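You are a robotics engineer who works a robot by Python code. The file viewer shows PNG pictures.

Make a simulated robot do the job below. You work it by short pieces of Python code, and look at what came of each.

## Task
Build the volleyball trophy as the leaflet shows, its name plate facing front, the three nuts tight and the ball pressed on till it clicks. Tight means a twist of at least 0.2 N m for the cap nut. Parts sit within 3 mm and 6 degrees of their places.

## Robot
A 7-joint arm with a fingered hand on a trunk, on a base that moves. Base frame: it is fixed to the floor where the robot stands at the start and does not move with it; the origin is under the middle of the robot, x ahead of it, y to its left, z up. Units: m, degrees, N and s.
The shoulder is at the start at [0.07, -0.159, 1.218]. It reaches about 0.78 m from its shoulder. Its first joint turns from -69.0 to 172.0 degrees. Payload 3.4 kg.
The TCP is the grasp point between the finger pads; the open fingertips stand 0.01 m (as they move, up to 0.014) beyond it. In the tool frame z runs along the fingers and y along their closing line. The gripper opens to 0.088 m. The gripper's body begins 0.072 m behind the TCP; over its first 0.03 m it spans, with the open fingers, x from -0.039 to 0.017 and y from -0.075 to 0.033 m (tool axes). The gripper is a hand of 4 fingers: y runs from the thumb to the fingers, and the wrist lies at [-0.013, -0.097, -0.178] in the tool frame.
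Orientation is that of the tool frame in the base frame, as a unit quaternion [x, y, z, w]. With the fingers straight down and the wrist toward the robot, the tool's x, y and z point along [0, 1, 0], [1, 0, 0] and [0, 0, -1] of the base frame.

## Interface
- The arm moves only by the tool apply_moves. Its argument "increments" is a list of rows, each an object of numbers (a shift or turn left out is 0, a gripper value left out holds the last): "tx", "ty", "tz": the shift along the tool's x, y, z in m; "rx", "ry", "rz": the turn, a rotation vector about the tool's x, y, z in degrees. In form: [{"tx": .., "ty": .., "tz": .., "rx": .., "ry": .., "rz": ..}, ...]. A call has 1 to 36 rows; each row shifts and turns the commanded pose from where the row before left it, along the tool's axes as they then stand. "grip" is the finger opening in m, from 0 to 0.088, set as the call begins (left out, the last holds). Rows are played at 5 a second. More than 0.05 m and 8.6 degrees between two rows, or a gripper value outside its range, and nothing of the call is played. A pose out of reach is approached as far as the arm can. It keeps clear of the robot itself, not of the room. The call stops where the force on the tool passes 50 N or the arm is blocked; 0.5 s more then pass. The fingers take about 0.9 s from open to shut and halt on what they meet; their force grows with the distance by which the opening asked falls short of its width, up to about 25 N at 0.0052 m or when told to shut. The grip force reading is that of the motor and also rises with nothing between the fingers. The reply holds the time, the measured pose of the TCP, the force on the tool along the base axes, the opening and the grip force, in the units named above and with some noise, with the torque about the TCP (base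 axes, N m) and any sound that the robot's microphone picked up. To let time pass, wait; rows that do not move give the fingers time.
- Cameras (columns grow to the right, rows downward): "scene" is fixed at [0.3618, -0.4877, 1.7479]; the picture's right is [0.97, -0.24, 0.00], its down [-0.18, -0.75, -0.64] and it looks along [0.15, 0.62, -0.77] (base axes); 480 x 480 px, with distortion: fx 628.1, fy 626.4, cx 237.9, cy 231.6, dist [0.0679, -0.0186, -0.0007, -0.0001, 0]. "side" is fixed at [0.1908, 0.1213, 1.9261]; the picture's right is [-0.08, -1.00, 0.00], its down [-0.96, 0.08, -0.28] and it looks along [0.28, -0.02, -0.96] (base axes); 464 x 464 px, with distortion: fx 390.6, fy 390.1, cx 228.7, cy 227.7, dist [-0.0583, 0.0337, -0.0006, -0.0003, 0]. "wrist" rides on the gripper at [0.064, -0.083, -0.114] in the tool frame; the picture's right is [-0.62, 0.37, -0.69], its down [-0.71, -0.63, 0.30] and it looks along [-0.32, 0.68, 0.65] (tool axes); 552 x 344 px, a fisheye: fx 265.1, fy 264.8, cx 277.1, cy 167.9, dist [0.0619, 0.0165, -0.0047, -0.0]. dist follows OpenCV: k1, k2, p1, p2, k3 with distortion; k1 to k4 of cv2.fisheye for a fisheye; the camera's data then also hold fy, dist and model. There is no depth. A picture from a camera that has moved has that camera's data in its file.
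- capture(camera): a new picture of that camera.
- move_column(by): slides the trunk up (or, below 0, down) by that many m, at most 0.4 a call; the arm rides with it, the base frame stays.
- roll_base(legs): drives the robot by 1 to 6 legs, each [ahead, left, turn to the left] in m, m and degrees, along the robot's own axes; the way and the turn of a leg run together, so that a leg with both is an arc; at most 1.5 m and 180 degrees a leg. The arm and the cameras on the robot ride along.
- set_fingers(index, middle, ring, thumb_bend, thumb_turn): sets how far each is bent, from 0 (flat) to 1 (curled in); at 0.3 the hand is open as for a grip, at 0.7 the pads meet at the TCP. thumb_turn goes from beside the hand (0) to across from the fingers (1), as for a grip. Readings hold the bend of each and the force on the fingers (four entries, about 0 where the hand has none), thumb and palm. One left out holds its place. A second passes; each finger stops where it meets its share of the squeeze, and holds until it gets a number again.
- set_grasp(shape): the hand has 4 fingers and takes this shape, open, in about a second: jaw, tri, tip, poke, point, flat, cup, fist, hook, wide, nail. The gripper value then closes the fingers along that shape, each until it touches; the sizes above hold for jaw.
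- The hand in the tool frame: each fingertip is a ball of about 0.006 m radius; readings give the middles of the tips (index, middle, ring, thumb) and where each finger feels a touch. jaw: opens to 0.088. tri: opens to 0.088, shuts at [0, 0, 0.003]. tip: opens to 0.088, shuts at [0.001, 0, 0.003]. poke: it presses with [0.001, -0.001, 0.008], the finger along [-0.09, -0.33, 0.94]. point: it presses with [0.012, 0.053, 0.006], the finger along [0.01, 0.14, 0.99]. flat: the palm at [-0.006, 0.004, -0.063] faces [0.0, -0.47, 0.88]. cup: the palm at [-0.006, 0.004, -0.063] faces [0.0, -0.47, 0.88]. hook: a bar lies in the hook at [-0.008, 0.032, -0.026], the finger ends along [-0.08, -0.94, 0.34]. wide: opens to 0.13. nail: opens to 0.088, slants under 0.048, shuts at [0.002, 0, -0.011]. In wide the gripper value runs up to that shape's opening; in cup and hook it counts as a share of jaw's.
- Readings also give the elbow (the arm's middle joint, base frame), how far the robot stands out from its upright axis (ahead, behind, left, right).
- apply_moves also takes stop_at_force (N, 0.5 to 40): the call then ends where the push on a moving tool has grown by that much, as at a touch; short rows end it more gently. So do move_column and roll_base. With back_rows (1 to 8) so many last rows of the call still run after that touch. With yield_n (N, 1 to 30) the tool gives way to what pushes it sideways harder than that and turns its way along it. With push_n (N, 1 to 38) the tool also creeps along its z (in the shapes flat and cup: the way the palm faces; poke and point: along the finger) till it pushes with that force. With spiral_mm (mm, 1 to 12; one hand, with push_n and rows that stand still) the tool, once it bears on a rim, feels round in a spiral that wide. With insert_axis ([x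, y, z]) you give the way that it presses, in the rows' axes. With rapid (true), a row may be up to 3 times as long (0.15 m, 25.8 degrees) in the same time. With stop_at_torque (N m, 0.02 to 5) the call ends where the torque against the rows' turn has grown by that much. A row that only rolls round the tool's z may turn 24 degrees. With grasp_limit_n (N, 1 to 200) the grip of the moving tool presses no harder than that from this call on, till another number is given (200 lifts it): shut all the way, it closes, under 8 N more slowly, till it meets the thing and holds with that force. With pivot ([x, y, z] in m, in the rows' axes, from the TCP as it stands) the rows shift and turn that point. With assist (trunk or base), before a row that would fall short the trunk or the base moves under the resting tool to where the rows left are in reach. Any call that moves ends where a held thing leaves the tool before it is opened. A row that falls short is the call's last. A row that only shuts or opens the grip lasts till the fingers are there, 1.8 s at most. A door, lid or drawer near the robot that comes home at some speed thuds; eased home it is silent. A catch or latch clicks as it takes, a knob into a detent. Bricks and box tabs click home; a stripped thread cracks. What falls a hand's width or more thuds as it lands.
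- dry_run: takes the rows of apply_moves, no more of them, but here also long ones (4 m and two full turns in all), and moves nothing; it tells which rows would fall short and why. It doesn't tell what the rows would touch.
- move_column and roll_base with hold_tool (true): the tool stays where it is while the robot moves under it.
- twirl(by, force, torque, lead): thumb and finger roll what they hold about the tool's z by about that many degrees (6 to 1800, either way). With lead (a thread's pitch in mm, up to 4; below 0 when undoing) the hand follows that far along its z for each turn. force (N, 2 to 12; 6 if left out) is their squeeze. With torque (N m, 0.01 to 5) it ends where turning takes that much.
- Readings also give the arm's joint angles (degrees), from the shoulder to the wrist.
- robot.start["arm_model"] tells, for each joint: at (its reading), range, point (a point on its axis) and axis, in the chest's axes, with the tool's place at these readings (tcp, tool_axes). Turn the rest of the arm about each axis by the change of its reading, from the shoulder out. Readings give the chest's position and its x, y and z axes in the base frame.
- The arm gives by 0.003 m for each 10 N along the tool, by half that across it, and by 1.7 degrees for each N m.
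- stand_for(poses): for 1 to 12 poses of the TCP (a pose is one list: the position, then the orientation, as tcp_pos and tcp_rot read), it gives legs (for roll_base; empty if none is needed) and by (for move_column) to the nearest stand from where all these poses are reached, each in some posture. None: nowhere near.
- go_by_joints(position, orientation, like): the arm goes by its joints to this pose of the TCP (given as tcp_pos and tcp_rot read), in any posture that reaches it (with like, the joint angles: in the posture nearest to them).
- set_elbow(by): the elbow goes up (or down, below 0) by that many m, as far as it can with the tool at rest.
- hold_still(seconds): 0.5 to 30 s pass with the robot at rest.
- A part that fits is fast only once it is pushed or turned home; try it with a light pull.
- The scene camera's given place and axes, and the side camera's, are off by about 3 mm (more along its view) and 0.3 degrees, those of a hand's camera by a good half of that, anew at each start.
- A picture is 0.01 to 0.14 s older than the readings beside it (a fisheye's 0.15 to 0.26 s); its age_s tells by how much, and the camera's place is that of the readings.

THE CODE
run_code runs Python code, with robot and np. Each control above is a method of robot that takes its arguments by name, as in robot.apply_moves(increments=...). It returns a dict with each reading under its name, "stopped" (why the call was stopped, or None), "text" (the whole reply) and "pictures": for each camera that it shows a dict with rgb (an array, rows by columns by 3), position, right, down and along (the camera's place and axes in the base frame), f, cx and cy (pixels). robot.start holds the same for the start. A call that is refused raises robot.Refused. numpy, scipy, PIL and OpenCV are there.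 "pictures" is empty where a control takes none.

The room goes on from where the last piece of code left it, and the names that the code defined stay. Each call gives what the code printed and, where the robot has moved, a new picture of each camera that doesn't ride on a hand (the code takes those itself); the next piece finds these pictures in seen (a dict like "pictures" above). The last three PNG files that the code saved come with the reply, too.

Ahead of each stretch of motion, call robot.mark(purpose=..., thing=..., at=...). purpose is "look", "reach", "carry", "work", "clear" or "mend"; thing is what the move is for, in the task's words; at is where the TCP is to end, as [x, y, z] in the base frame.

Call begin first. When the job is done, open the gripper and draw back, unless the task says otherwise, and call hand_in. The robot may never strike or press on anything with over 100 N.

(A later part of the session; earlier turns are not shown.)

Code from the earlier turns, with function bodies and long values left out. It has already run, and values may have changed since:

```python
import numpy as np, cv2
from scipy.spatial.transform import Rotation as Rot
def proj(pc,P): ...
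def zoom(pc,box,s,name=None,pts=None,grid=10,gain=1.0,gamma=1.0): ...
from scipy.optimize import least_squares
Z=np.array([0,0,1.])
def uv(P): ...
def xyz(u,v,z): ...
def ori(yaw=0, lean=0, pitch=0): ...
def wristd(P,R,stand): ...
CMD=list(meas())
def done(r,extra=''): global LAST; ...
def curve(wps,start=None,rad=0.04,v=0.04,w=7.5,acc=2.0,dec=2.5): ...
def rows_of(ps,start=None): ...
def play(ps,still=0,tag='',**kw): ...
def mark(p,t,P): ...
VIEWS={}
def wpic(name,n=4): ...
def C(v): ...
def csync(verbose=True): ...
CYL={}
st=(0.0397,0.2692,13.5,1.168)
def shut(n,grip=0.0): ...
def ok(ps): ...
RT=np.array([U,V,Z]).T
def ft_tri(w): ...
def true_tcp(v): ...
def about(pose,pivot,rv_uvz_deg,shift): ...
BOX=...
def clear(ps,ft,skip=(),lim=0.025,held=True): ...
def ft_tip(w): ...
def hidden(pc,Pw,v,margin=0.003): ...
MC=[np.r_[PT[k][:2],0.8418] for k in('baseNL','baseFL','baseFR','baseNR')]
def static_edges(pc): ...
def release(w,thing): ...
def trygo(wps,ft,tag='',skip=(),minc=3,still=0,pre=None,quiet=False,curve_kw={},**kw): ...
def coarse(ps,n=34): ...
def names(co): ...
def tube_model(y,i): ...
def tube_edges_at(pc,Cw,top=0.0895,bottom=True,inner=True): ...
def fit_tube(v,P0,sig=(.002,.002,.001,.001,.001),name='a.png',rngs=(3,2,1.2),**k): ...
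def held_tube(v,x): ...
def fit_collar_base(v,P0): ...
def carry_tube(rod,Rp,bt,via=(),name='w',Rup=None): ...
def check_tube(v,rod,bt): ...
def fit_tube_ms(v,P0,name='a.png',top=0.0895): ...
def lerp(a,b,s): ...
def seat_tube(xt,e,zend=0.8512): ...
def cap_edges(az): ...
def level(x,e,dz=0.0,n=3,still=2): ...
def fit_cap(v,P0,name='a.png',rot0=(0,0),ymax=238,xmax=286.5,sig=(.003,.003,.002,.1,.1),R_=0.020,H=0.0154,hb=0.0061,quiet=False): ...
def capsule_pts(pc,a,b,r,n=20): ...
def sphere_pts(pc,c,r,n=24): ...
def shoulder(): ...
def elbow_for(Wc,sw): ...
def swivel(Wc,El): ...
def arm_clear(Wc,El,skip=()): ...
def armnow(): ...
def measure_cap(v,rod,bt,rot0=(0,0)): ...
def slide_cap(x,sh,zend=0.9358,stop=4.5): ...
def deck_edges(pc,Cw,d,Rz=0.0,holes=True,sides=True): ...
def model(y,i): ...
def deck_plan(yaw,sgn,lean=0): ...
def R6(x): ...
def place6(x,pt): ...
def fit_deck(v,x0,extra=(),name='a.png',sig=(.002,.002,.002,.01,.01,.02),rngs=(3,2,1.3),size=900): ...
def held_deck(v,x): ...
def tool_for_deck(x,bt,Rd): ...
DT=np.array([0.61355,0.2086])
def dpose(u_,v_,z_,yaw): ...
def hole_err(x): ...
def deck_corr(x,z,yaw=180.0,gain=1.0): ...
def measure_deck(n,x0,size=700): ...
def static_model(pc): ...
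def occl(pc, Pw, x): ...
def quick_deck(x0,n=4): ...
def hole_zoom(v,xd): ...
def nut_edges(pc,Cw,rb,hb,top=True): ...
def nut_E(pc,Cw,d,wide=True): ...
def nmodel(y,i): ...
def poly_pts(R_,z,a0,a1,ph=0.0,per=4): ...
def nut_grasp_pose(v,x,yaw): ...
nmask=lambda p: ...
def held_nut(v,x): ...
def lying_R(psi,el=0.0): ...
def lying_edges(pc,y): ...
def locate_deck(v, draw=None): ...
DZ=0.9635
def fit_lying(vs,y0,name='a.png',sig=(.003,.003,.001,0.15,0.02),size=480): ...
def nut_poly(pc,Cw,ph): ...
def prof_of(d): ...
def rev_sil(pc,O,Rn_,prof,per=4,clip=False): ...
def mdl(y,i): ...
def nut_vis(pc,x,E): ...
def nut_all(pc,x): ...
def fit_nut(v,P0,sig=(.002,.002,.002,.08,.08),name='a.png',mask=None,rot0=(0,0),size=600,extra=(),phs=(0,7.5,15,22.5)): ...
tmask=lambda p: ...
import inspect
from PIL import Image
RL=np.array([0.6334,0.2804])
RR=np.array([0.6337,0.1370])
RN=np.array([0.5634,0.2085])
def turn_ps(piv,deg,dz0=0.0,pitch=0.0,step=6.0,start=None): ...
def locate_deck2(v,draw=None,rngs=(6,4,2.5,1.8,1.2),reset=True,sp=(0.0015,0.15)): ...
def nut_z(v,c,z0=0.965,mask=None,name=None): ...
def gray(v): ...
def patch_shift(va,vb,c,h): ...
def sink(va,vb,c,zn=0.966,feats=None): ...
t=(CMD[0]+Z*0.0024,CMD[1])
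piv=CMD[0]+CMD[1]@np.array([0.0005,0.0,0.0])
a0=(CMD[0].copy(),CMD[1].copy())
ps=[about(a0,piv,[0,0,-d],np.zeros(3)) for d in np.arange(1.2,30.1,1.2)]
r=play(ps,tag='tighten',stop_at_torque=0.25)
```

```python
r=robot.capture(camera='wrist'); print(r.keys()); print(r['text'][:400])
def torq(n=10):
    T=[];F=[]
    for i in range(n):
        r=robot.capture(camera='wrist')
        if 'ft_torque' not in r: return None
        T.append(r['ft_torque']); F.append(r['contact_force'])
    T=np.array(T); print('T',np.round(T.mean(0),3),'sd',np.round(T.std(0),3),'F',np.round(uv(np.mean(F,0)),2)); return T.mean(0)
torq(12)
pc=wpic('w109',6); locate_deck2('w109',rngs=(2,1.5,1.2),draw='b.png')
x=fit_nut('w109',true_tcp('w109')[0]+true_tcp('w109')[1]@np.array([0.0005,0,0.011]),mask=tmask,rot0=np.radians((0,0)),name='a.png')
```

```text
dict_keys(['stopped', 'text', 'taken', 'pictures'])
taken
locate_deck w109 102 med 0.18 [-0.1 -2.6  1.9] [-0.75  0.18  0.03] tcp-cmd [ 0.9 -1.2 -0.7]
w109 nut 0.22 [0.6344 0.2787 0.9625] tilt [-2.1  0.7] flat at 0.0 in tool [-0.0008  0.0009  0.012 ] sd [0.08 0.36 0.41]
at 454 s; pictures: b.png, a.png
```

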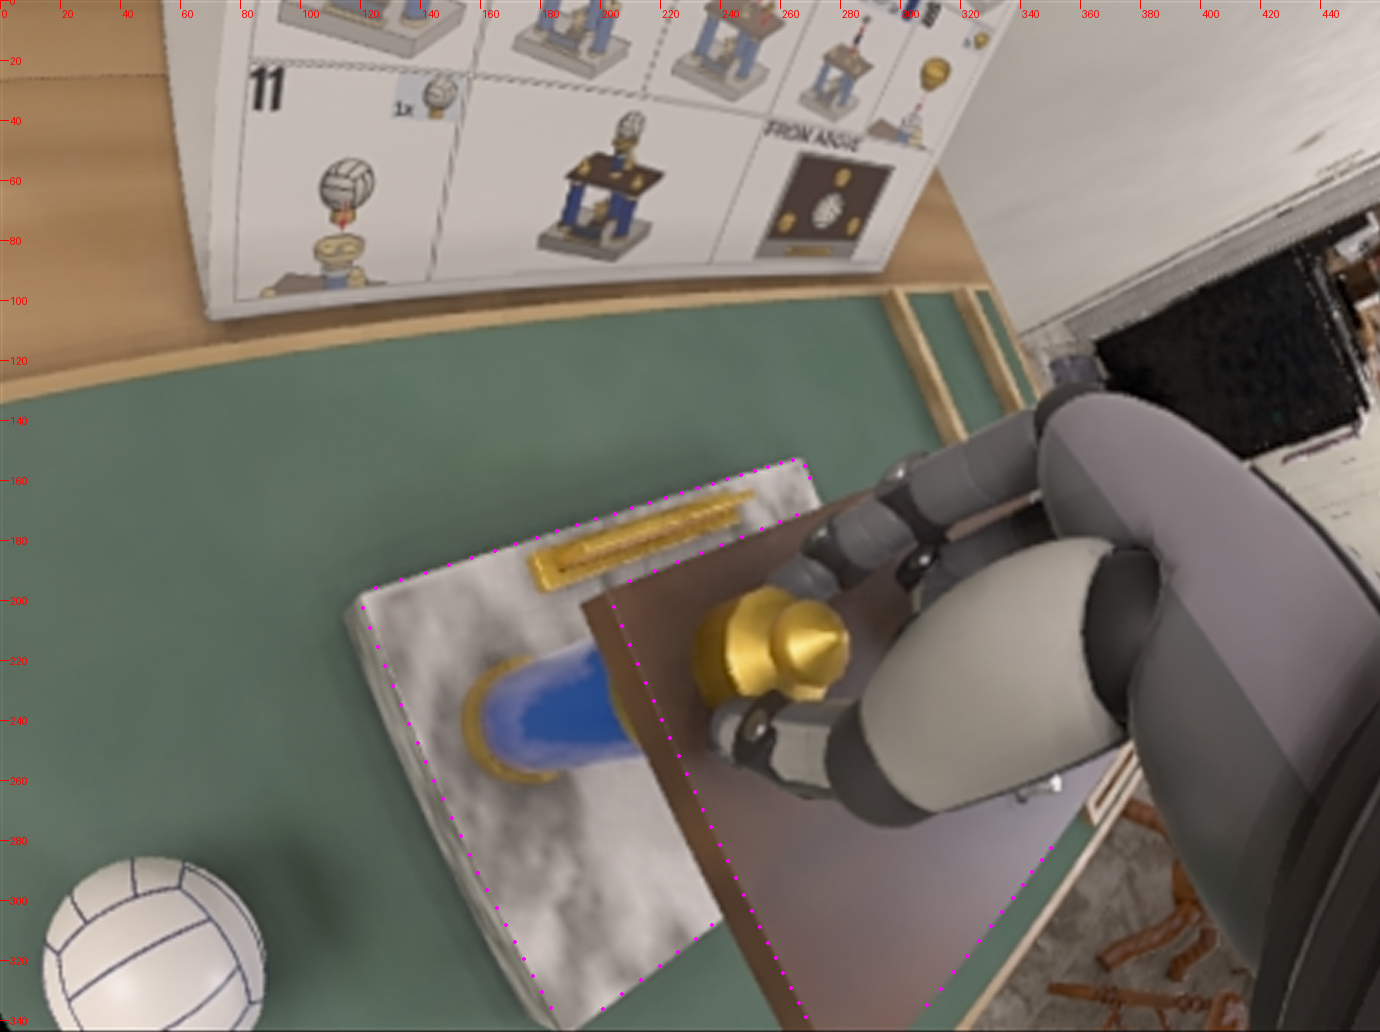

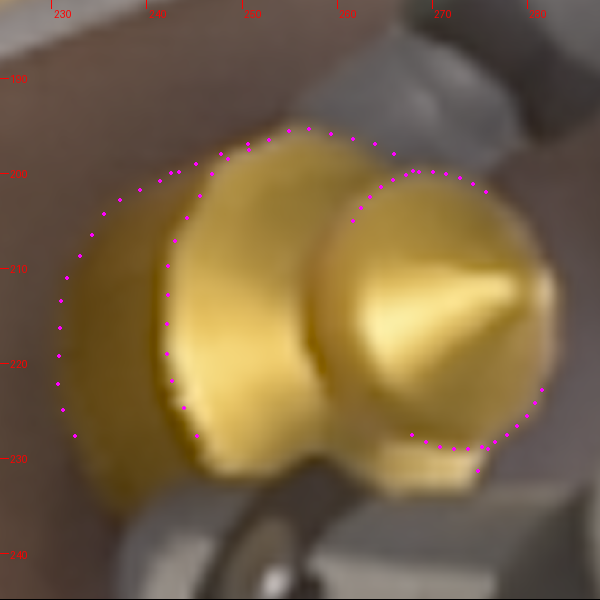

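```python
for i in range(3):
    t=about(CMD,piv,[0,0,-1.6],np.zeros(3)); r=play([t],tag='more')
    if r['ft_torque'][2]>0.33: break
r=done(robot.hold_still(seconds=0.5),'hold')
pc=wpic('w110',6); locate_deck2('w110',rngs=(2,1.5,1.2))
x=fit_nut('w110',true_tcp('w110')[0]+true_tcp('w110')[1]@np.array([0.0,0,0.011]),mask=tmask,rot0=np.radians((0,0)),name='a.png')
```

```text
more t 454.9 uvz [0.6347 0.2804 0.9746] err mm [ 0.9 -0.5 -0.6] deg [-0.15  0.07  0.59] F [-0.  -0.5 -0.2] T [-0.05, -0.1, 0.32] w 0.0166 ff 18.1 [23.0, 0.0, 0.0, 0.0, 24.0, 0.0] q [107.6, 0.2, 62.5, 75.2, -92.2, -94.5, 133.9] stop None ['touch: [[0.0011, 0.0128, 0.0035], -, -, [-0.0001, -0.0126, 0.0022]]', "joints allow a turn about the tool's z of: [50.0, -210.0]"]
more t 455.3 uvz [0.6347 0.2805 0.9746] err mm [ 0.9 -0.5 -0.6] deg [ 0.1  -0.02  0.85] F [-0.4 -0.1  0.2] T [-0.01, -0.04, 0.32] w 0.0166 ff 18.7 [23.4, 0.0, 0.0, 0.0, 24.2, 0.0] q [107.5, -0.2, 62.5, 74.2, -91.6, -95.1, 134.7] stop None ['touch: [[0.0016, 0.0129, 0.003], -, -, [-0.0021, -0.0126, 0.0018]]', "joints allow a turn about the tool's z of: [50.0, -220.0]"]
more t 455.9 uvz [0.6341 0.2815 0.9752] err mm [ 0.3  0.6 -0. ] deg [-0.02  0.09  0.78] F [ 0.3 -0.3  0. ] T [0.0, 0.0, 0.38] w 0.0166 ff 18.3 [24.1, 0.1, 0.0, 0.0, 23.5, 0.1] q [107.3, -0.8, 62.4, 73.1, -90.8, -95.8, 135.5] stop None ['touch: [[0.002, 0.0135, 0.0027], -, -, [-0.0021, -0.0134, 0.0026]]', "joints allow a turn about the tool's z of: [50.0, -220.0]"]
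hold t 456.4 uvz [0.6341 0.2815 0.9752] err mm [ 0.3  0.6 -0. ] deg [-0.   -0.14  0.78] F [ 0.6 -0.   0. ] T [-0.03, -0.06, 0.35] w 0.0166 ff 18.5 [24.2, 0.0, 0.1, 0.1, 23.4, 0.0] q [107.2, -0.8, 62.4, 73.0, -90.8, -95.8, 135.6] stop None ['mean force: [0.09, -0.3, 0.26]', 'touch: [[0.0023, 0.0135, 0.0028], -, -, [-0.0023, -0.0129, 0.0018]]']
locate_deck w110 103 med 0.17 [ 0.5 -1.7  2.5] [-0.43  0.14 -0.16] tcp-cmd [ 1.  -1.  -0.9]
w110 nut 0.25 [0.6341 0.279  0.9622] tilt [-0.8  1.1] flat at 28.3 in tool [-0.0011  0.0007  0.0121] sd [0.11 0.4  0.42]
at 456 s; pictures: scene, side, a.png
```

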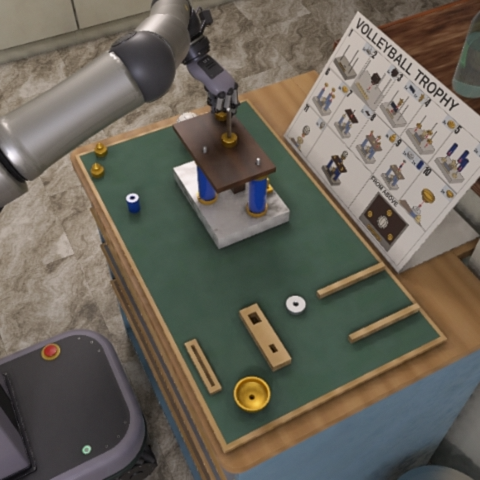

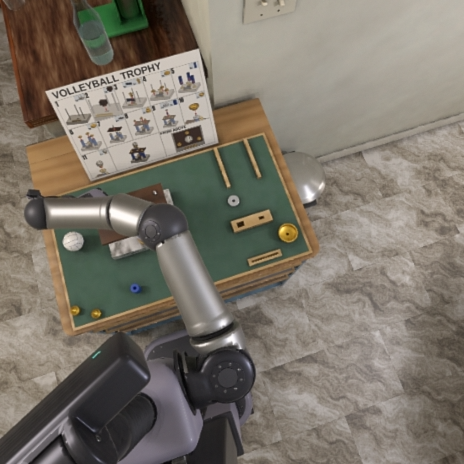

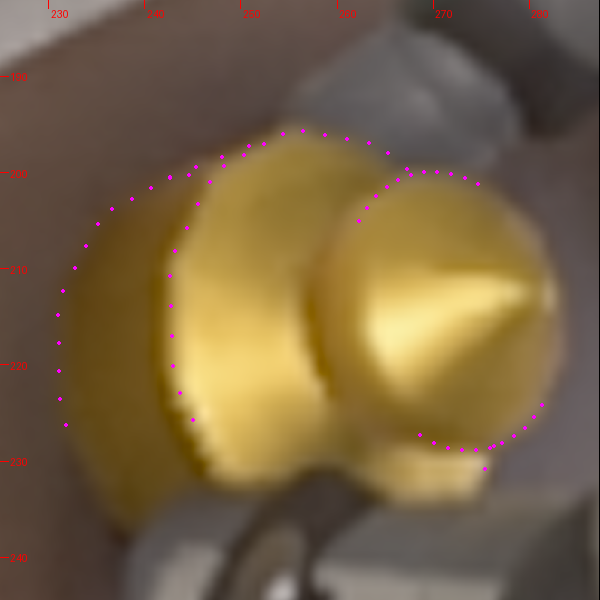

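```python
CYL['nutL']=(xyz(*RL,0)[:2],0.0137,0.9635,0.976); CYL['acornL']=(xyz(*RL,0)[:2],0.0085,0.976,0.993)
N1=np.array([0.4287,0.4563]); N3=np.array([0.4013,0.4001])
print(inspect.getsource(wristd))
def reach(P,R):
    ps=[(P,R)]; rows=rows_of(ps); t=robot.dry_run(increments=rows)['text']; return t.split('\n')[0][:140]
for nm,P,R in [('n1',xyz(*N1,0.822),ori(-8)),('n3',xyz(*N3,0.822),ori(-93)),('n3',xyz(*N3,0.822),ori(-63)),('n3',xyz(*N3,0.822),ori(86)),('R',xyz(*RR,0.976),ori(0)),('R',xyz(*RR,0.976),ori(-70)),('N',xyz(*RN,0.976),ori(-60)),('N',xyz(*RN,0.976),ori(-130))]:
    print(nm,np.round(wristd(P,R),3),reach(P,R),clear([(P,R)],ft_tri(0.04),held=False))
print(BOX)
for v in ('w98','w102'):
    p=proj(C(v),np.array([xyz(*N1,0.82),xyz(*N3,0.82)])); print(v,p)
rim=np.array([xyz(u,0.466,0.815) for u in np.arange(0.384,0.5,0.01)]+[xyz(0.384,v,0.815) for v in np.arange(0.35,0.466,0.01)])
zoom(C('w98'),(40,70,150,150),10,'a.png',pts=rim,gamma=0.7)
```

```text
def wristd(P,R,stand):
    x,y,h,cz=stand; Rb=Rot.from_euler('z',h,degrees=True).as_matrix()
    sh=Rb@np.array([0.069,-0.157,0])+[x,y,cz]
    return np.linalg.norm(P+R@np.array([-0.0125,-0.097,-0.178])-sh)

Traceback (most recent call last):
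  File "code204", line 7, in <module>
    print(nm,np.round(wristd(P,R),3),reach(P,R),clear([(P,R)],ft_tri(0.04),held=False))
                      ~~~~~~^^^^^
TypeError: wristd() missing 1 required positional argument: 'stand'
at 456 s; pictures: none, as the robot has not moved
```

```python
for nm,P,R in [('n1',xyz(*N1,0.822),ori(-8)),('n3',xyz(*N3,0.822),ori(-93)),('n3',xyz(*N3,0.822),ori(-63)),('n3',xyz(*N3,0.822),ori(86)),('R',xyz(*RR,0.976),ori(0)),('R',xyz(*RR,0.976),ori(-70)),('N',xyz(*RN,0.976),ori(-60)),('N',xyz(*RN,0.976),ori(-130))]:
    print(nm,np.round(wristd(P,R,st),3),reach(P,R),clear([(P,R)],ft_tri(0.04),held=False))
print(BOX)
for v in ('w98','w102'):
    p=proj(C(v),np.array([xyz(*N1,0.82),xyz(*N3,0.82)])); print(v,p)
rim=np.array([xyz(u,0.466,0.815) for u in np.arange(0.384,0.5,0.01)]+[xyz(0.384,v,0.815) for v in np.arange(0.35,0.466,0.01)])
zoom(C('w98'),(40,70,150,150),10,'a.png',pts=rim,gamma=0.7)
```

```text
n1 0.43 every row is in reach {'rimL': (0.7, 'thumb'), 'nut1': (2.2, 'f2'), 'rimN': (12.2, 'thumb'), 'nut3': (19.4, 'f2')}
n3 0.49 would fall short: row 1 (row 1: the arm would meet the robot's body; short by 0.103 m and 8.0 degrees; another posture of the arm reaches th {'rimN': (3.3, 'f1'), 'nut3': (4.0, 'f2'), 'nut1': (8.6, 'thumb')}
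n3 0.456 every row is in reach {'rimN': (0.0, 'thumb'), 'nut3': (3.3, 'f2'), 'nut1': (22.1, 'thumb')}
n3 0.356 every row is in reach {'nut1': (-1.5, 'f1'), 'nut3': (3.6, 'thumb'), 'rimN': (6.5, 'f0')}
R 0.368 every row is in reach {'deck2': (2.6, 'f0'), 'capR': (14.8, 'f0'), 'rodR': (17.2, 'thumb')}
R 0.438 every row is in reach {'deck2': (2.5, 'f0'), 'capR': (14.8, 'f0'), 'rodR': (17.2, 'thumb')}
N 0.385 every row is in reach {'deck2': (2.5, 'f0'), 'capN': (14.8, 'f0'), 'boss': (17.0, 'f0'), 'rodN': (17.2, 'thumb'), 'stud': (24.6, 'f0')}
N 0.487 every row is in reach {'deck2': (2.5, 'f0'), 'capN': (14.8, 'f0'), 'rodN': (17.2, 'thumb'), 'boss': (18.0, 'thumb'), 'stud': (20.1, 'thumb')}
{'marble': (0.535, 0.688, 0.103, 0.313, 0.8, 0.842), 'rail': (0.668, 0.684, 0.162, 0.255, 0.84, 0.85), 'plate': (0.674, 0.678, 0.168, 0.249, 0.84, 0.872), 'block': (0.612, 0.639, 0.19, 0.226, 0.84, 0.865), 'star': (0.621, 0.63, 0.185, 0.232, 0.86, 0.919), 'deck': (0.645, 0.78, -0.185, -0.06, 0.81, 0.8235), 'holder': (0.502, 0.538, -0.155, -0.045, 0.8, 0.826), 'rimF': (0.785, 0.797, -0.25, 0.48, 0.8, 0.815), 'rimR': (0.37, 0.795, -0.245, -0.233, 0.8, 0.815), 'rimL': (0.37, 0.795, 0.466, 0.478, 0.8, 0.815), 'rimN': (0.372, 0.384, -0.25, 0.48, 0.8, 0.815), 'deck2': (0.5418, 0.6588, 0.1138, 0.3034, 0.951, 0.9635)}
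w98 [[108.17061548 102.97956065]
 [ 69.62686528 121.19140992]]
w102 [[357.07222399 378.559676  ]
 [362.86554424 335.10603349]]
at 456 s; pictures: scene, side, a.png
```

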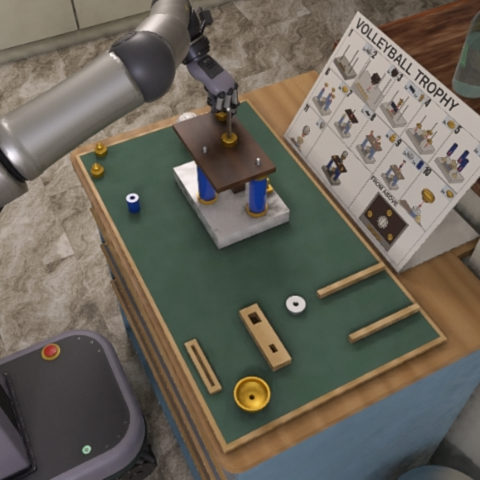

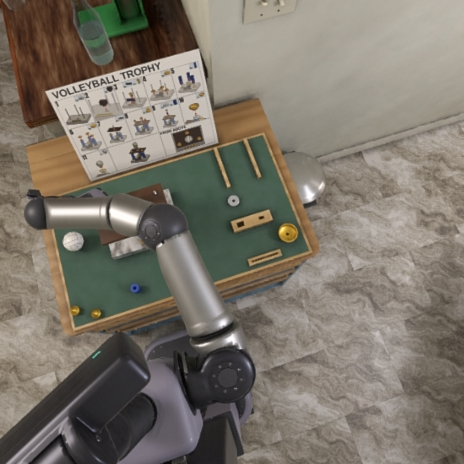

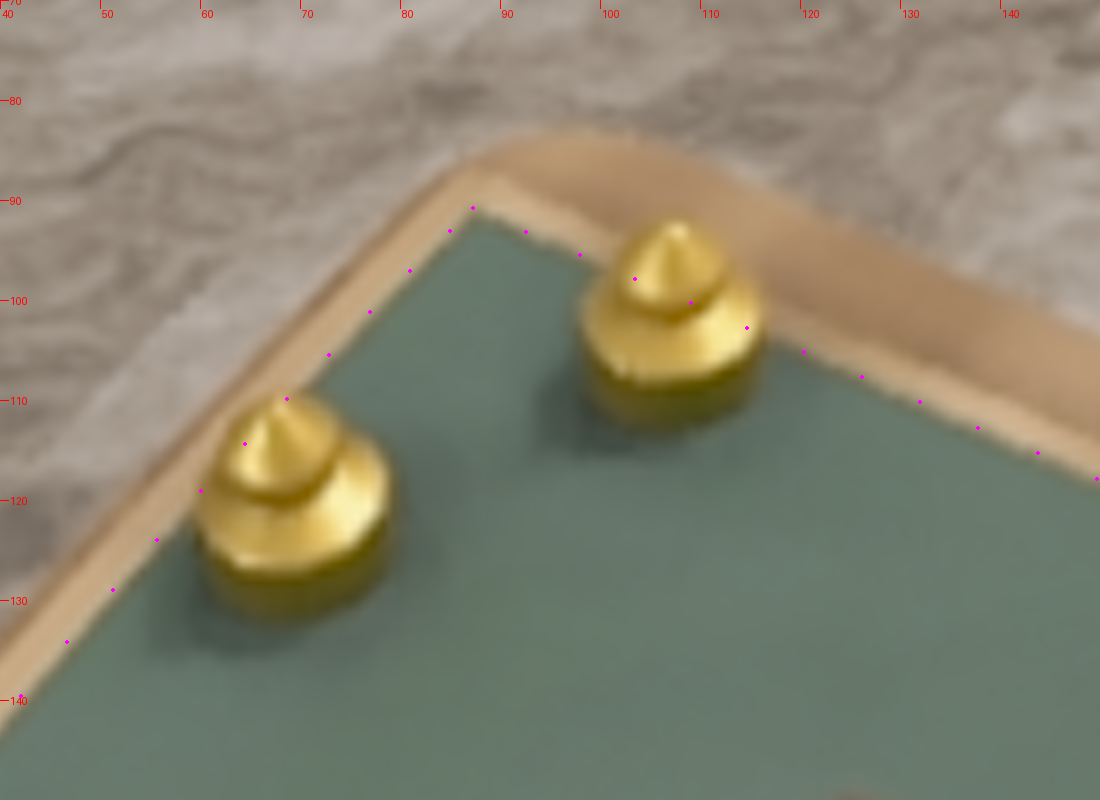

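```python
P0=CMD[0].copy(); R0_=CMD[1].copy()
wps=[(P0+Z*0.05,R0_),(xyz(0.50,0.40,1.0),ori(-30)),(xyz(*N1,0.91),ori(-6)),(xyz(*N1,0.858),ori(-6))]
ps=curve(wps,rad=0.04,v=0.035); print(len(ps),ok(ps),clear(ps,ft_tip(0.042),held=False))
if ok(ps)[0]:
    release(0.042,'first cap nut')
    mark('reach','second cap nut',xyz(*N1,0.822))
    r=trygo(wps,ft_tip(0.042),'to nut1',minc=0.5,curve_kw=dict(rad=0.04,v=0.035))
    r=done(robot.set_grasp(shape='tri'),'shape'); r=done(robot.hold_still(seconds=0.5),'hold')
    pc=wpic('w111',6); x=fit_nut('w111',xyz(*N1,0.810),sig=(.004,.004,.002,.01,.01),name='a.png')
    zoom(C('w111'),(100,80,400,344),4,'b.png',pts=rim,gamma=0.7)
```

```text
14 (True, 'every row is in reach') {'nutL': (7.6, 'f0'), 'nut1': (8.4, 'thumb'), 'deck2': (9.9, 'f0'), 'acornL': (10.2, 'f1'), 'rodL': (18.3, 'f0'), 'capL': (21.7, 'f0')}
open t 457.6 uvz [0.634  0.2815 0.9754] err mm [0.2 0.5 0.2] deg [ 0.1  -0.01  0.06] F [-0.9  0.5  0.3] T [0.02, 0.0, 0.01] w 0.0416 ff 0.2 [0.0, 0.0, 0.0, 0.1, 0.1, 0.0] q [107.1, -0.9, 62.5, 72.6, -90.5, -96.1, 135.8] stop None ['mean force: [-0.26, 0.03, -0.18]', "joints allow a turn about the tool's z of: [50.0, -220.0]"]
to nut1 14 (True, 'every row is in reach') {'nutL': (7.6, 'f0'), 'nut1': (8.4, 'thumb'), 'deck2': (9.9, 'f0'), 'acornL': (10.2, 'f1'), 'rodL': (18.3, 'f0'), 'capL': (21.7, 'f0')}
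to nut1 t 460.9 uvz [0.4274 0.4564 0.8592] err mm [-1.3  0.1  1.2] deg [-0.28 -0.2  -0.12] F [-0.1  0.   0.4] T [0.01, -0.01, -0.04] w 0.0416 ff 0.0 [0.0, 0.0, 0.0, 0.0, 0.1, 0.0] q [92.5, -19.5, 64.4, 98.4, -121.6, -87.1, 131.9] stop None ["joints allow a turn about the tool's z of: [20.0, -110.0]"]
shape t 461.8 uvz [0.4274 0.4563 0.8592] err mm [-1.3  0.   1.2] deg [-0.12 -0.23 -0.12] F [-0.2 -0.7  0.6] T [0.0, 0.01, 0.01] w 0.079 ff 0.0 [0.1, 0.1, 0.0, 0.0, 0.0, 0.1] q [92.5, -19.5, 64.3, 98.4, -121.6, -87.0, 132.0] stop None []
hold t 462.3 uvz [0.4274 0.4563 0.8592] err mm [-1.3  0.   1.2] deg [-0.12 -0.23 -0.12] F [ 0.1 -0.2  0.1] T [0.0, 0.03, 0.02] w 0.0819 ff 0.0 [0.0, 0.0, 0.1, 0.0, 0.0, 0.0] q [92.5, -19.5, 64.4, 98.4, -121.6, -87.0, 132.0] stop None ['mean force: [-0.35, 0.36, -0.24]']
w111 nut 0.27 [0.4277 0.4561 0.8082] tilt [0.2 0.4] flat at 8.4 in tool [-0.0014  0.0009  0.0501] sd [0.21 0.21 0.42]
at 462 s; pictures: scene, side, a.png, b.png
```

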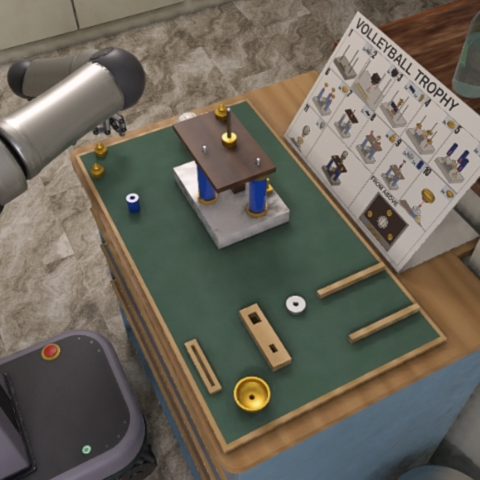

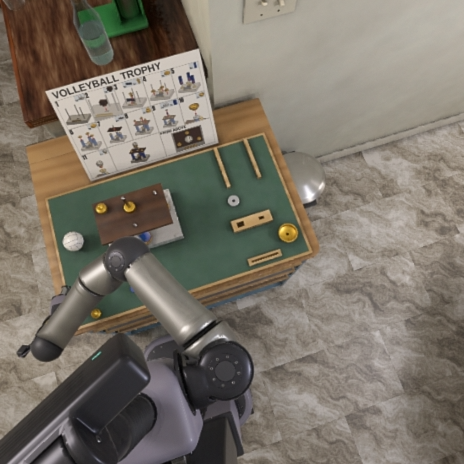

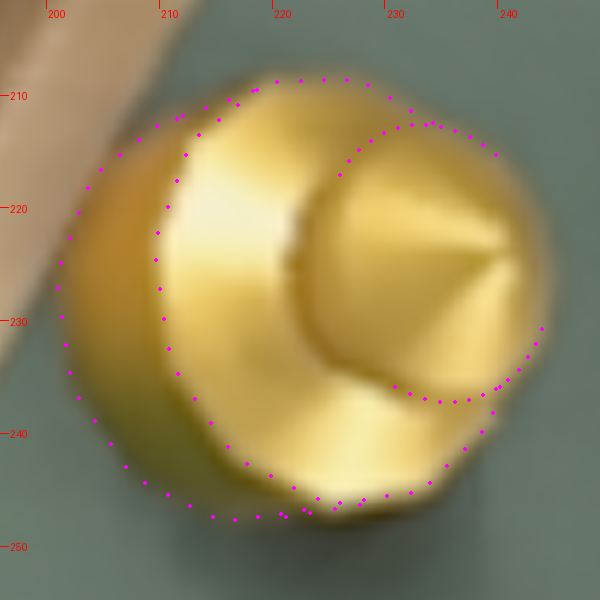

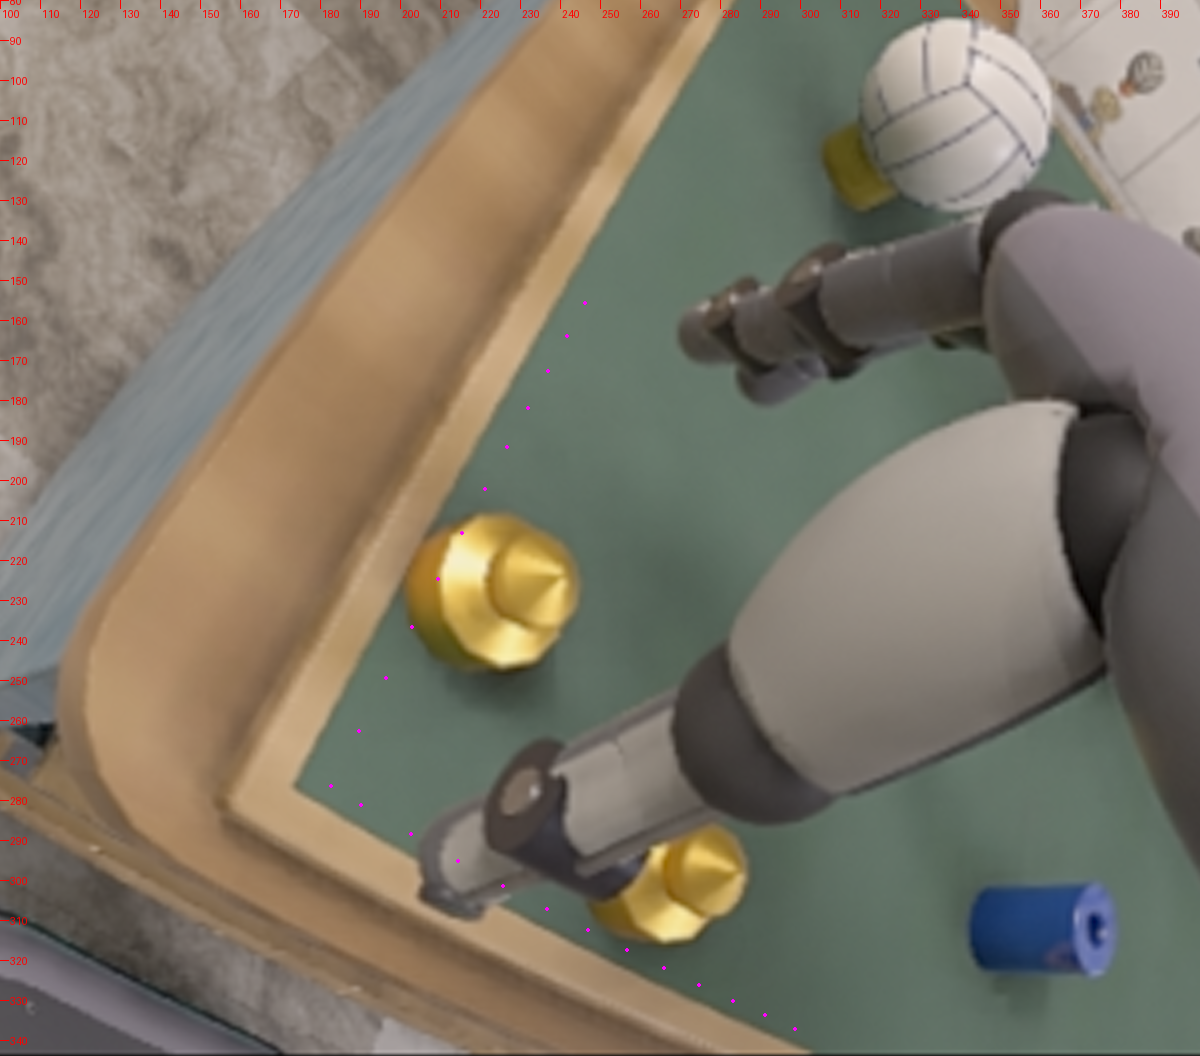

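```python
for k in ('rimL','rimN'): BOX[k]=BOX[k][:5]+(0.8105,)
def tri_nut_pose(nt,yaw,zt=0.0113):
    # nt: nut base in the present tool frame
    Pn=CMD[0]+CMD[1]@np.array(nt); R=ori(yaw); return Pn-R@np.array([0.0003,0.0003,zt]),R
t=tri_nut_pose((-0.0012,0.0006,0.0494),8); print(uv(t[0]))
a0=(CMD[0].copy(),CMD[1].copy())
ps=[(lerp(a0,t,s)[0]*[0,0,1]+lerp(a0,t,min(1,s*1.8))[0]*[1,1,0],lerp(a0,t,min(1,s*1.5))[1]) for s in (0.1,0.26,0.44,0.62,0.77,0.89,0.96,1.0)]
print(ok(ps),clear(ps,ft_tri(0.04),held=False))
r=play(ps,still=3,tag='down',grip=0.039,stop_at_force=3.5)
if r['stopped']: csync()
pc=wpic('w112',6); x=fit_nut('w112',true_tcp('w112')[0]+true_tcp('w112')[1]@np.array([0.0003,0.0003,0.0113]),sig=(.003,.003,.002,.01,.01),name='a.png',mask=lambda p:p[:,1]<238)
```

```text
[0.42891595 0.45470502 0.8199    ]
(True, 'every row is in reach') {'rimL': (-0.6, 'f0'), 'nut1': (3.7, 'f2'), 'rimN': (13.1, 'thumb'), 'nut3': (23.6, 'f2')}
down t 467.1 uvz [0.4293 0.4556 0.8193] err mm [ 0.4  0.9 -0.6] deg [ 0.15 -0.17  0.1 ] F [-0.6 -0.2 -0.7] T [0.0, 0.02, 0.01] w 0.0397 ff 0.0 [0.0, 0.1, 0.1, 0.0, 0.0, 0.0] q [86.7, -15.9, 59.0, 99.6, -134.3, -78.4, 123.4] stop None ['mean force: [0.1, -0.03, 0.34]', "joints allow a turn about the tool's z of: [30.0, -110.0]"]
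w112 nut 0.25 [0.4281 0.4564 0.8085] tilt [0.3 0.6] flat at 8.0 in tool [-0.0001 -0.0003  0.0109] sd [0.26 0.14 0.3 ]
at 467 s; pictures: scene, side, a.png
```

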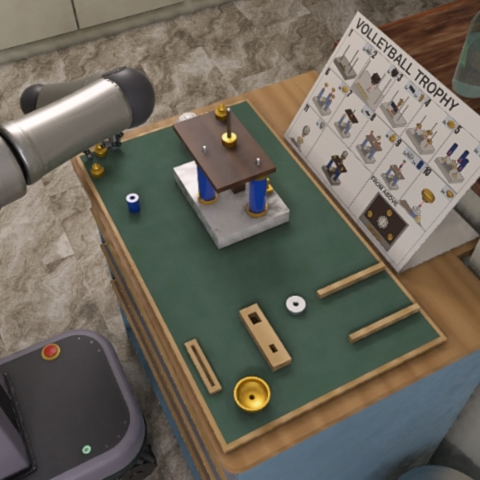

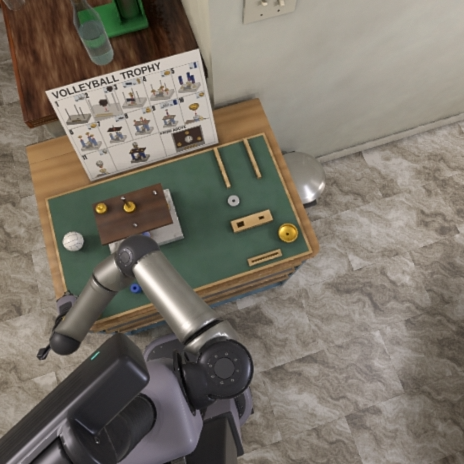

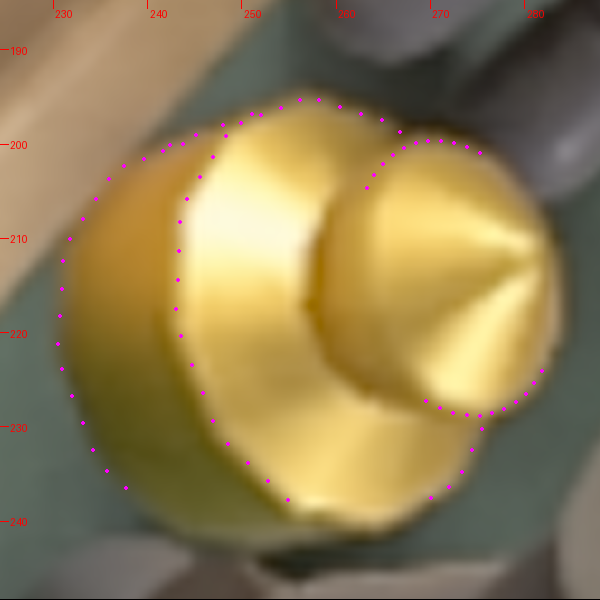

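```python
r=shut(6)
pc=wpic('w113',6); x=fit_nut('w113',true_tcp('w113')[0]+true_tcp('w113')[1]@np.array([0.0003,0.0003,0.0109]),sig=(.002,.002,.002,.05,.05),name='a.png',mask=tmask)
bt=held_nut('w113',x); CYL.pop('nut1',None)
Rr=ori(5); PR=xyz(*RR,0.9785)-Rr@np.array([0.0002,0.0002,0.0109]); P0=CMD[0].copy()
wps=[(P0+Z*0.07,CMD[1]),(xyz(0.47,0.28,1.0),ori(7)),(xyz(0.53,0.135,1.02),Rr),(PR+Z*0.025,Rr),(PR,Rr)]
ps=curve(wps,rad=0.04,v=0.03); print(len(ps),ok(ps),clear(ps,ft_tri(0.026)))
```

```text
shut t 468.7 uvz [0.4292 0.4555 0.8194] err mm [ 0.3  0.8 -0.5] deg [ 0.15 -0.17  0.1 ] F [-0.   0.7 -0.7] T [-0.01, -0.03, 0.03] w 0.0195 ff 4.4 [2.5, 0.8, 0.0, 0.1, 3.3, 0.1] q [86.7, -15.9, 59.0, 99.6, -134.3, -78.4, 123.5] stop None ['mean force: [0.07, 0.24, 0.32]', 'touch: [[0.0069, 0.0098, 0.0041], [-0.0048, 0.0089, 0.0024], -, [0.0007, -0.0133, 0.0015]]', "joints allow a turn about the tool's z of: [30.0, -110.0]"]
[[0.0077, 0.0132, 0.0043], [-0.0083, 0.0141, 0.0031], [-0.0209, -0.0064, -0.0485], [-0.0003, -0.019, 0.0026]]
w113 nut 0.26 [0.4268 0.4564 0.8081] tilt [0.8 0.6] flat at 11.0 in tool [ 0.0002 -0.0013  0.0114] sd [0.43 0.18 0.53]
21 (True, 'every row is in reach') {'rodR': (3.0, 'held'), 'rimL': (5.2, 'held'), 'deck2': (14.5, 'held'), 'rimN': (22.3, 'thumb'), 'nut3': (24.7, 'f2')}
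at 469 s; pictures: scene, side, a.png
```

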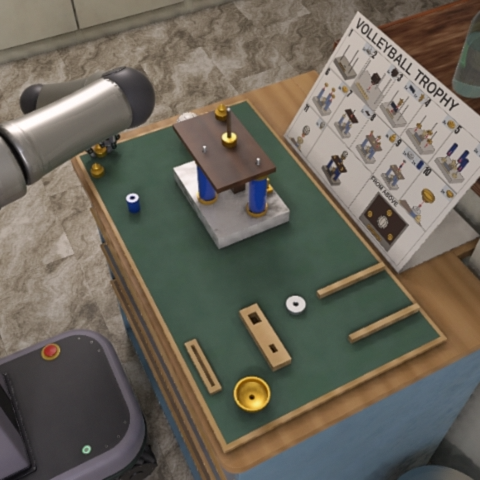

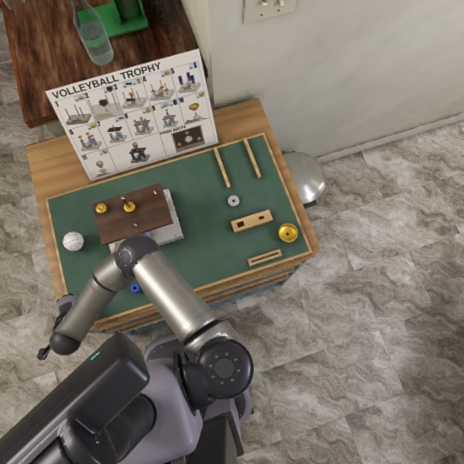

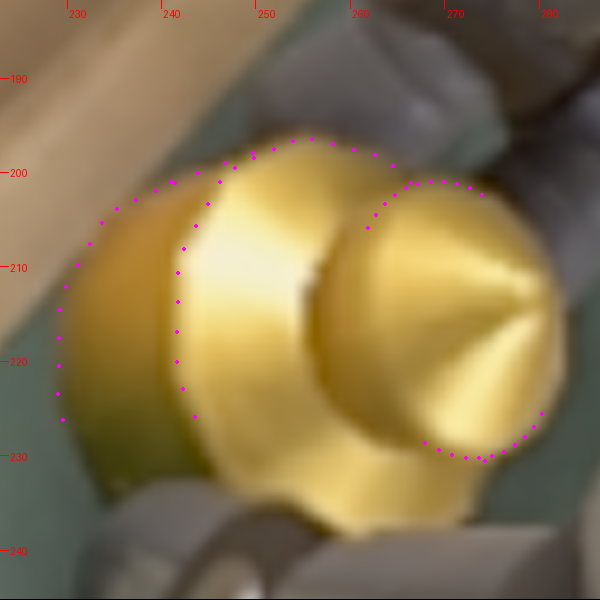

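```python
PR=xyz(*RR,0.9785)-Rr@np.array([0.0002,-0.001,0.0111])
mark('carry','second cap nut',PR-Z*0.012)
r=play([(P0+Z*z,CMD[1]) for z in (0.002,0.006,0.013,0.022)],tag='lift'); print(r['fingertips'])
ff=r['finger forces']
if min(ff[0],ff[1])>1.2 and r['gripper_width']>0.017:
    wps=[(P0+Z*0.08,CMD[1]),(xyz(0.47,0.28,1.0),ori(7)),(xyz(0.53,0.135,1.02),Rr),(PR+Z*0.025,Rr),(PR,Rr)]
    r=trygo(wps,ft_tri(0.026),'to R',minc=2,still=3,curve_kw=dict(rad=0.04,v=0.03,dec=3.5)); print(r['fingertips'])
    pc=wpic('w114',6); locate_deck2('w114',rngs=(2.5,1.8,1.2),draw='b.png')
    x=fit_nut('w114',true_tcp('w114')[0]+true_tcp('w114')[1]@np.array([0.0002,-0.001,0.0111]),mask=tmask,name='a.png')
```

```text
lift t 470.1 uvz [0.4294 0.4547 0.8423] err mm [0.5 0.  0.4] deg [ 0.15 -0.17  0.1 ] F [-0.7 -0.4  0.5] T [0.01, 0.01, 0.0] w 0.0202 ff 5.9 [3.9, 1.1, 0.0, 0.1, 4.9, 0.0] q [89.5, -14.9, 61.6, 102.2, -131.9, -79.8, 122.7] stop None ['touch: [[0.0065, 0.0102, 0.0029], [-0.0047, 0.0087, 0.0028], -, [0.0009, -0.0151, 0.0017]]', "joints allow a turn about the tool's z of: [40.0, -100.0]"]
[[0.0077, 0.0132, 0.0043], [-0.0079, 0.0138, 0.0038], [-0.0213, -0.004, -0.0537], [0.0006, -0.0194, 0.0021]]
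at 470 s; pictures: scene, side
```

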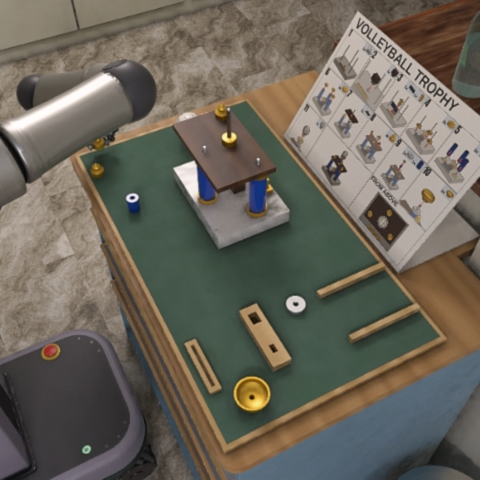

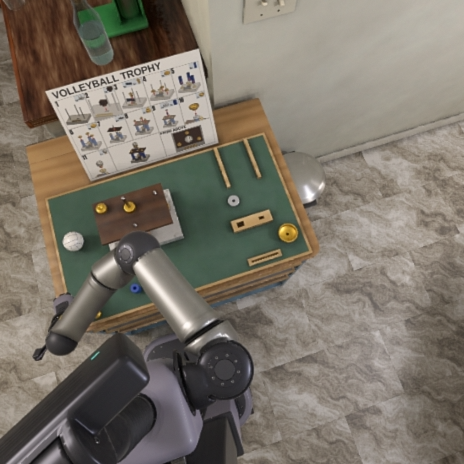

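```python
pc=wpic('w114',6)
x=fit_nut('w114',true_tcp('w114')[0]+true_tcp('w114')[1]@np.array([0.0002,-0.001,0.0111]),mask=tmask,name='a.png')
```

```text
w114 nut 0.27 [0.427  0.4563 0.8312] tilt [-0.5  3.7] flat at 11.0 in tool [ 0.001  -0.0014  0.011 ] sd [0.4  0.15 0.51]
at 470 s; pictures: a.png
```

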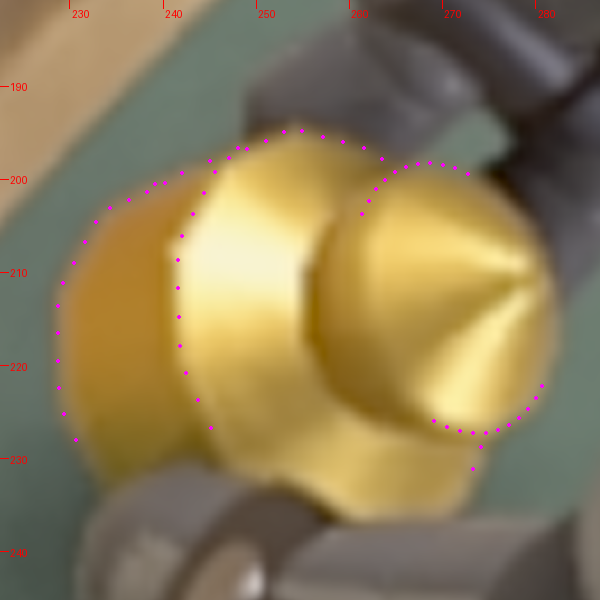

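```python
def nut_target(v,x,yaw_add,c,z):
    # commanded pose that puts the held nut level with its base at (c,z)
    Pt,Rt_=true_tcp(v); bt=Rt_.T@(xyz(*x[:3])-Pt)
    R=Rot.from_rotvec(Z*np.radians(yaw_add)).as_matrix()@Rot.from_rotvec(RT@np.array([-x[3],-x[4],0])).as_matrix()@Rt_
    return xyz(*c,z)-R@bt,R
bt=held_nut('w114',x); PR,Rr=nut_target('w114',x,-3,RR,0.9785)
wps=[(P0+Z*0.08,CMD[1]),(xyz(0.47,0.28,1.0),ori(7)),(xyz(0.53,0.135,1.02),Rr),(PR+Z*0.025,Rr),(PR,Rr)]
r=trygo(wps,ft_tri(0.026),'to R',minc=2,still=3,curve_kw=dict(rad=0.04,v=0.03,dec=3.5)); print(r['fingertips'])
pc=wpic('w115',6); locate_deck2('w115',rngs=(2.5,1.8,1.2),draw='b.png')
x=fit_nut('w115',true_tcp('w115')[0]+true_tcp('w115')[1]@bt,mask=tmask,name='a.png')
```

```text
to R 21 (True, 'every row is in reach') {'rodR': (3.5, 'held'), 'deck2': (14.3, 'held')}
to R t 475.1 uvz [0.6351 0.1351 0.9887] err mm [ 0.6 -1.  -0.9] deg [ 0.22 -0.09  0.03] F [0.3 0.9 0. ] T [-0.03, 0.01, 0.0] w 0.0194 ff 6.1 [3.9, 1.4, 0.0, 0.1, 5.2, 0.0] q [110.1, 52.9, 64.9, 114.6, -121.5, -56.5, 69.4] stop None ['mean force: [-0.08, 0.08, -0.36]', 'touch: [[0.0068, 0.0101, 0.003], [-0.0047, 0.0089, 0.0033], -, [0.0, -0.0141, 0.0016]]', "joints allow a turn about the tool's z of: [130.0, -200.0]"]
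[[0.0077, 0.0132, 0.0043], [-0.0079, 0.0138, 0.0038], [-0.0209, -0.0043, -0.0551], [0.0006, -0.0194, 0.0021]]
locate_deck w115 120 med 0.22 [ 0.7 -1.5  0.9] [-0.36  0.11 -0.15] tcp-cmd [ 0.8 -0.4  0.2]
w115 nut 0.29 [0.635  0.1366 0.9783] tilt [ 1.2 -1.1] flat at 8.8 in tool [ 0.0009 -0.0009  0.0115] sd [0.49 0.2  0.53]
at 475 s; pictures: scene, side, b.png, a.png
```

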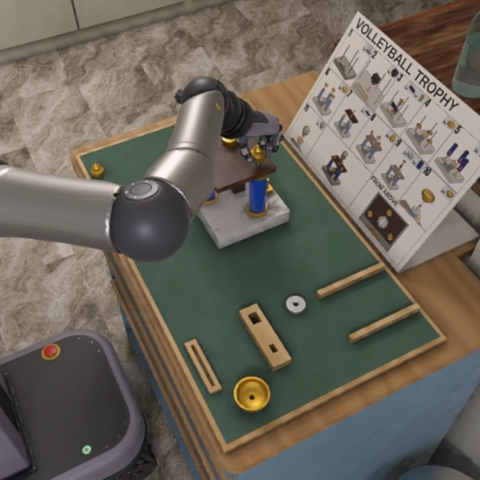

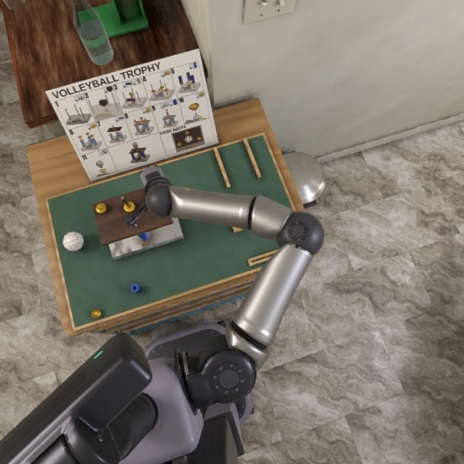

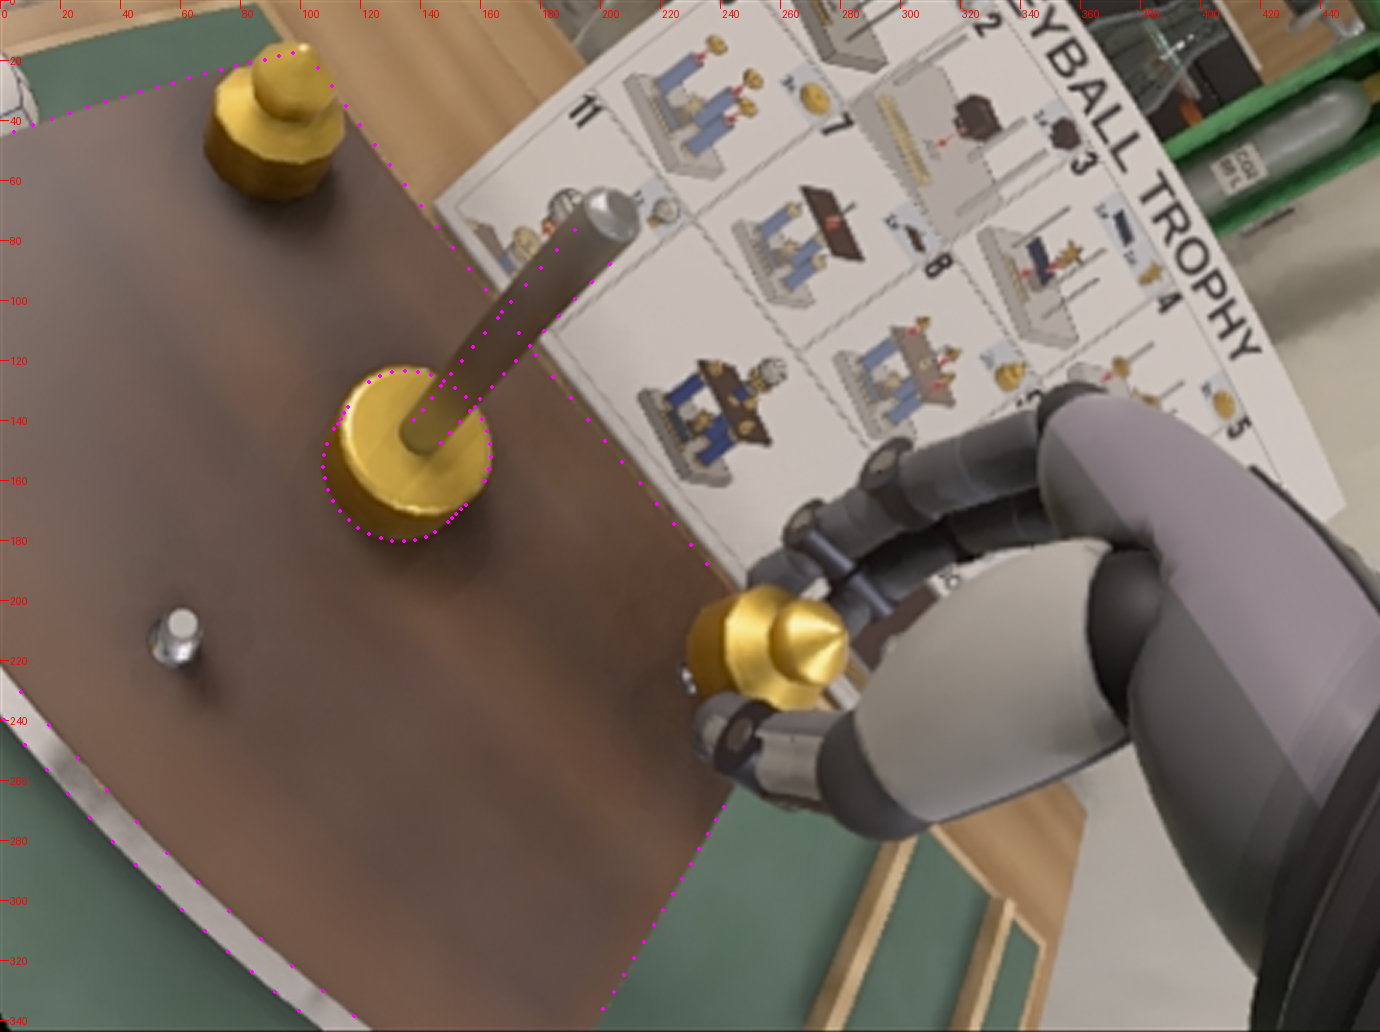

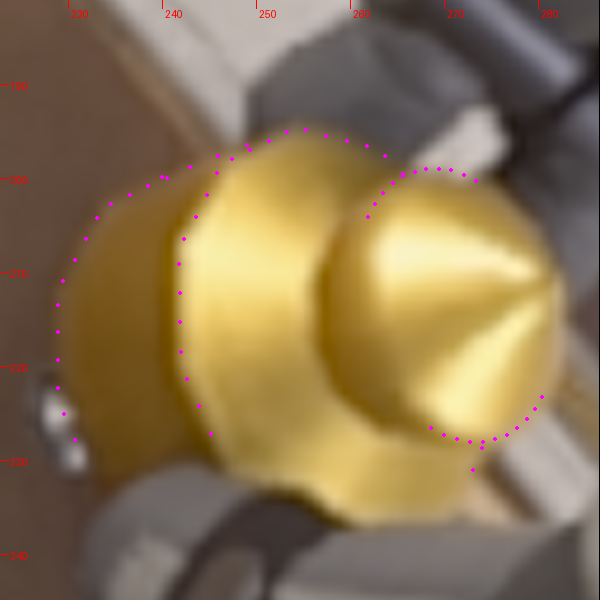

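```python
pts=np.vstack([np.array([xyz(c[0]+r_*np.cos(a),c[1]+r_*np.sin(a),z) for a in np.linspace(0,6.28,16)]) for c in (RN,RR) for r_,z in ((0.003,0.9635),(0.0025,0.974))])
a=zoom(C('w115'),(40,190,85,235),14,pts=pts,gamma=0.7); b=zoom(C('w115'),(210,200,255,245),14,pts=pts,gamma=0.7)
im=Image.new('RGB',(a.width*2,a.height)); im.paste(a,(0,0)); im.paste(b,(a.width,0)); im.save('a.png')
xl=fit_nut('w115',xyz(*RL,0.9635),sig=(.002,.002,.002,.01,.01),name='b.png')
```

```text
w115 nut 0.25 [0.635  0.2811 0.9624] tilt [0.4 0.1] flat at 29.0 in tool [0.1449 0.0107 0.028 ] sd [0.25 0.22 0.35]
at 475 s; pictures: a.png, b.png
```

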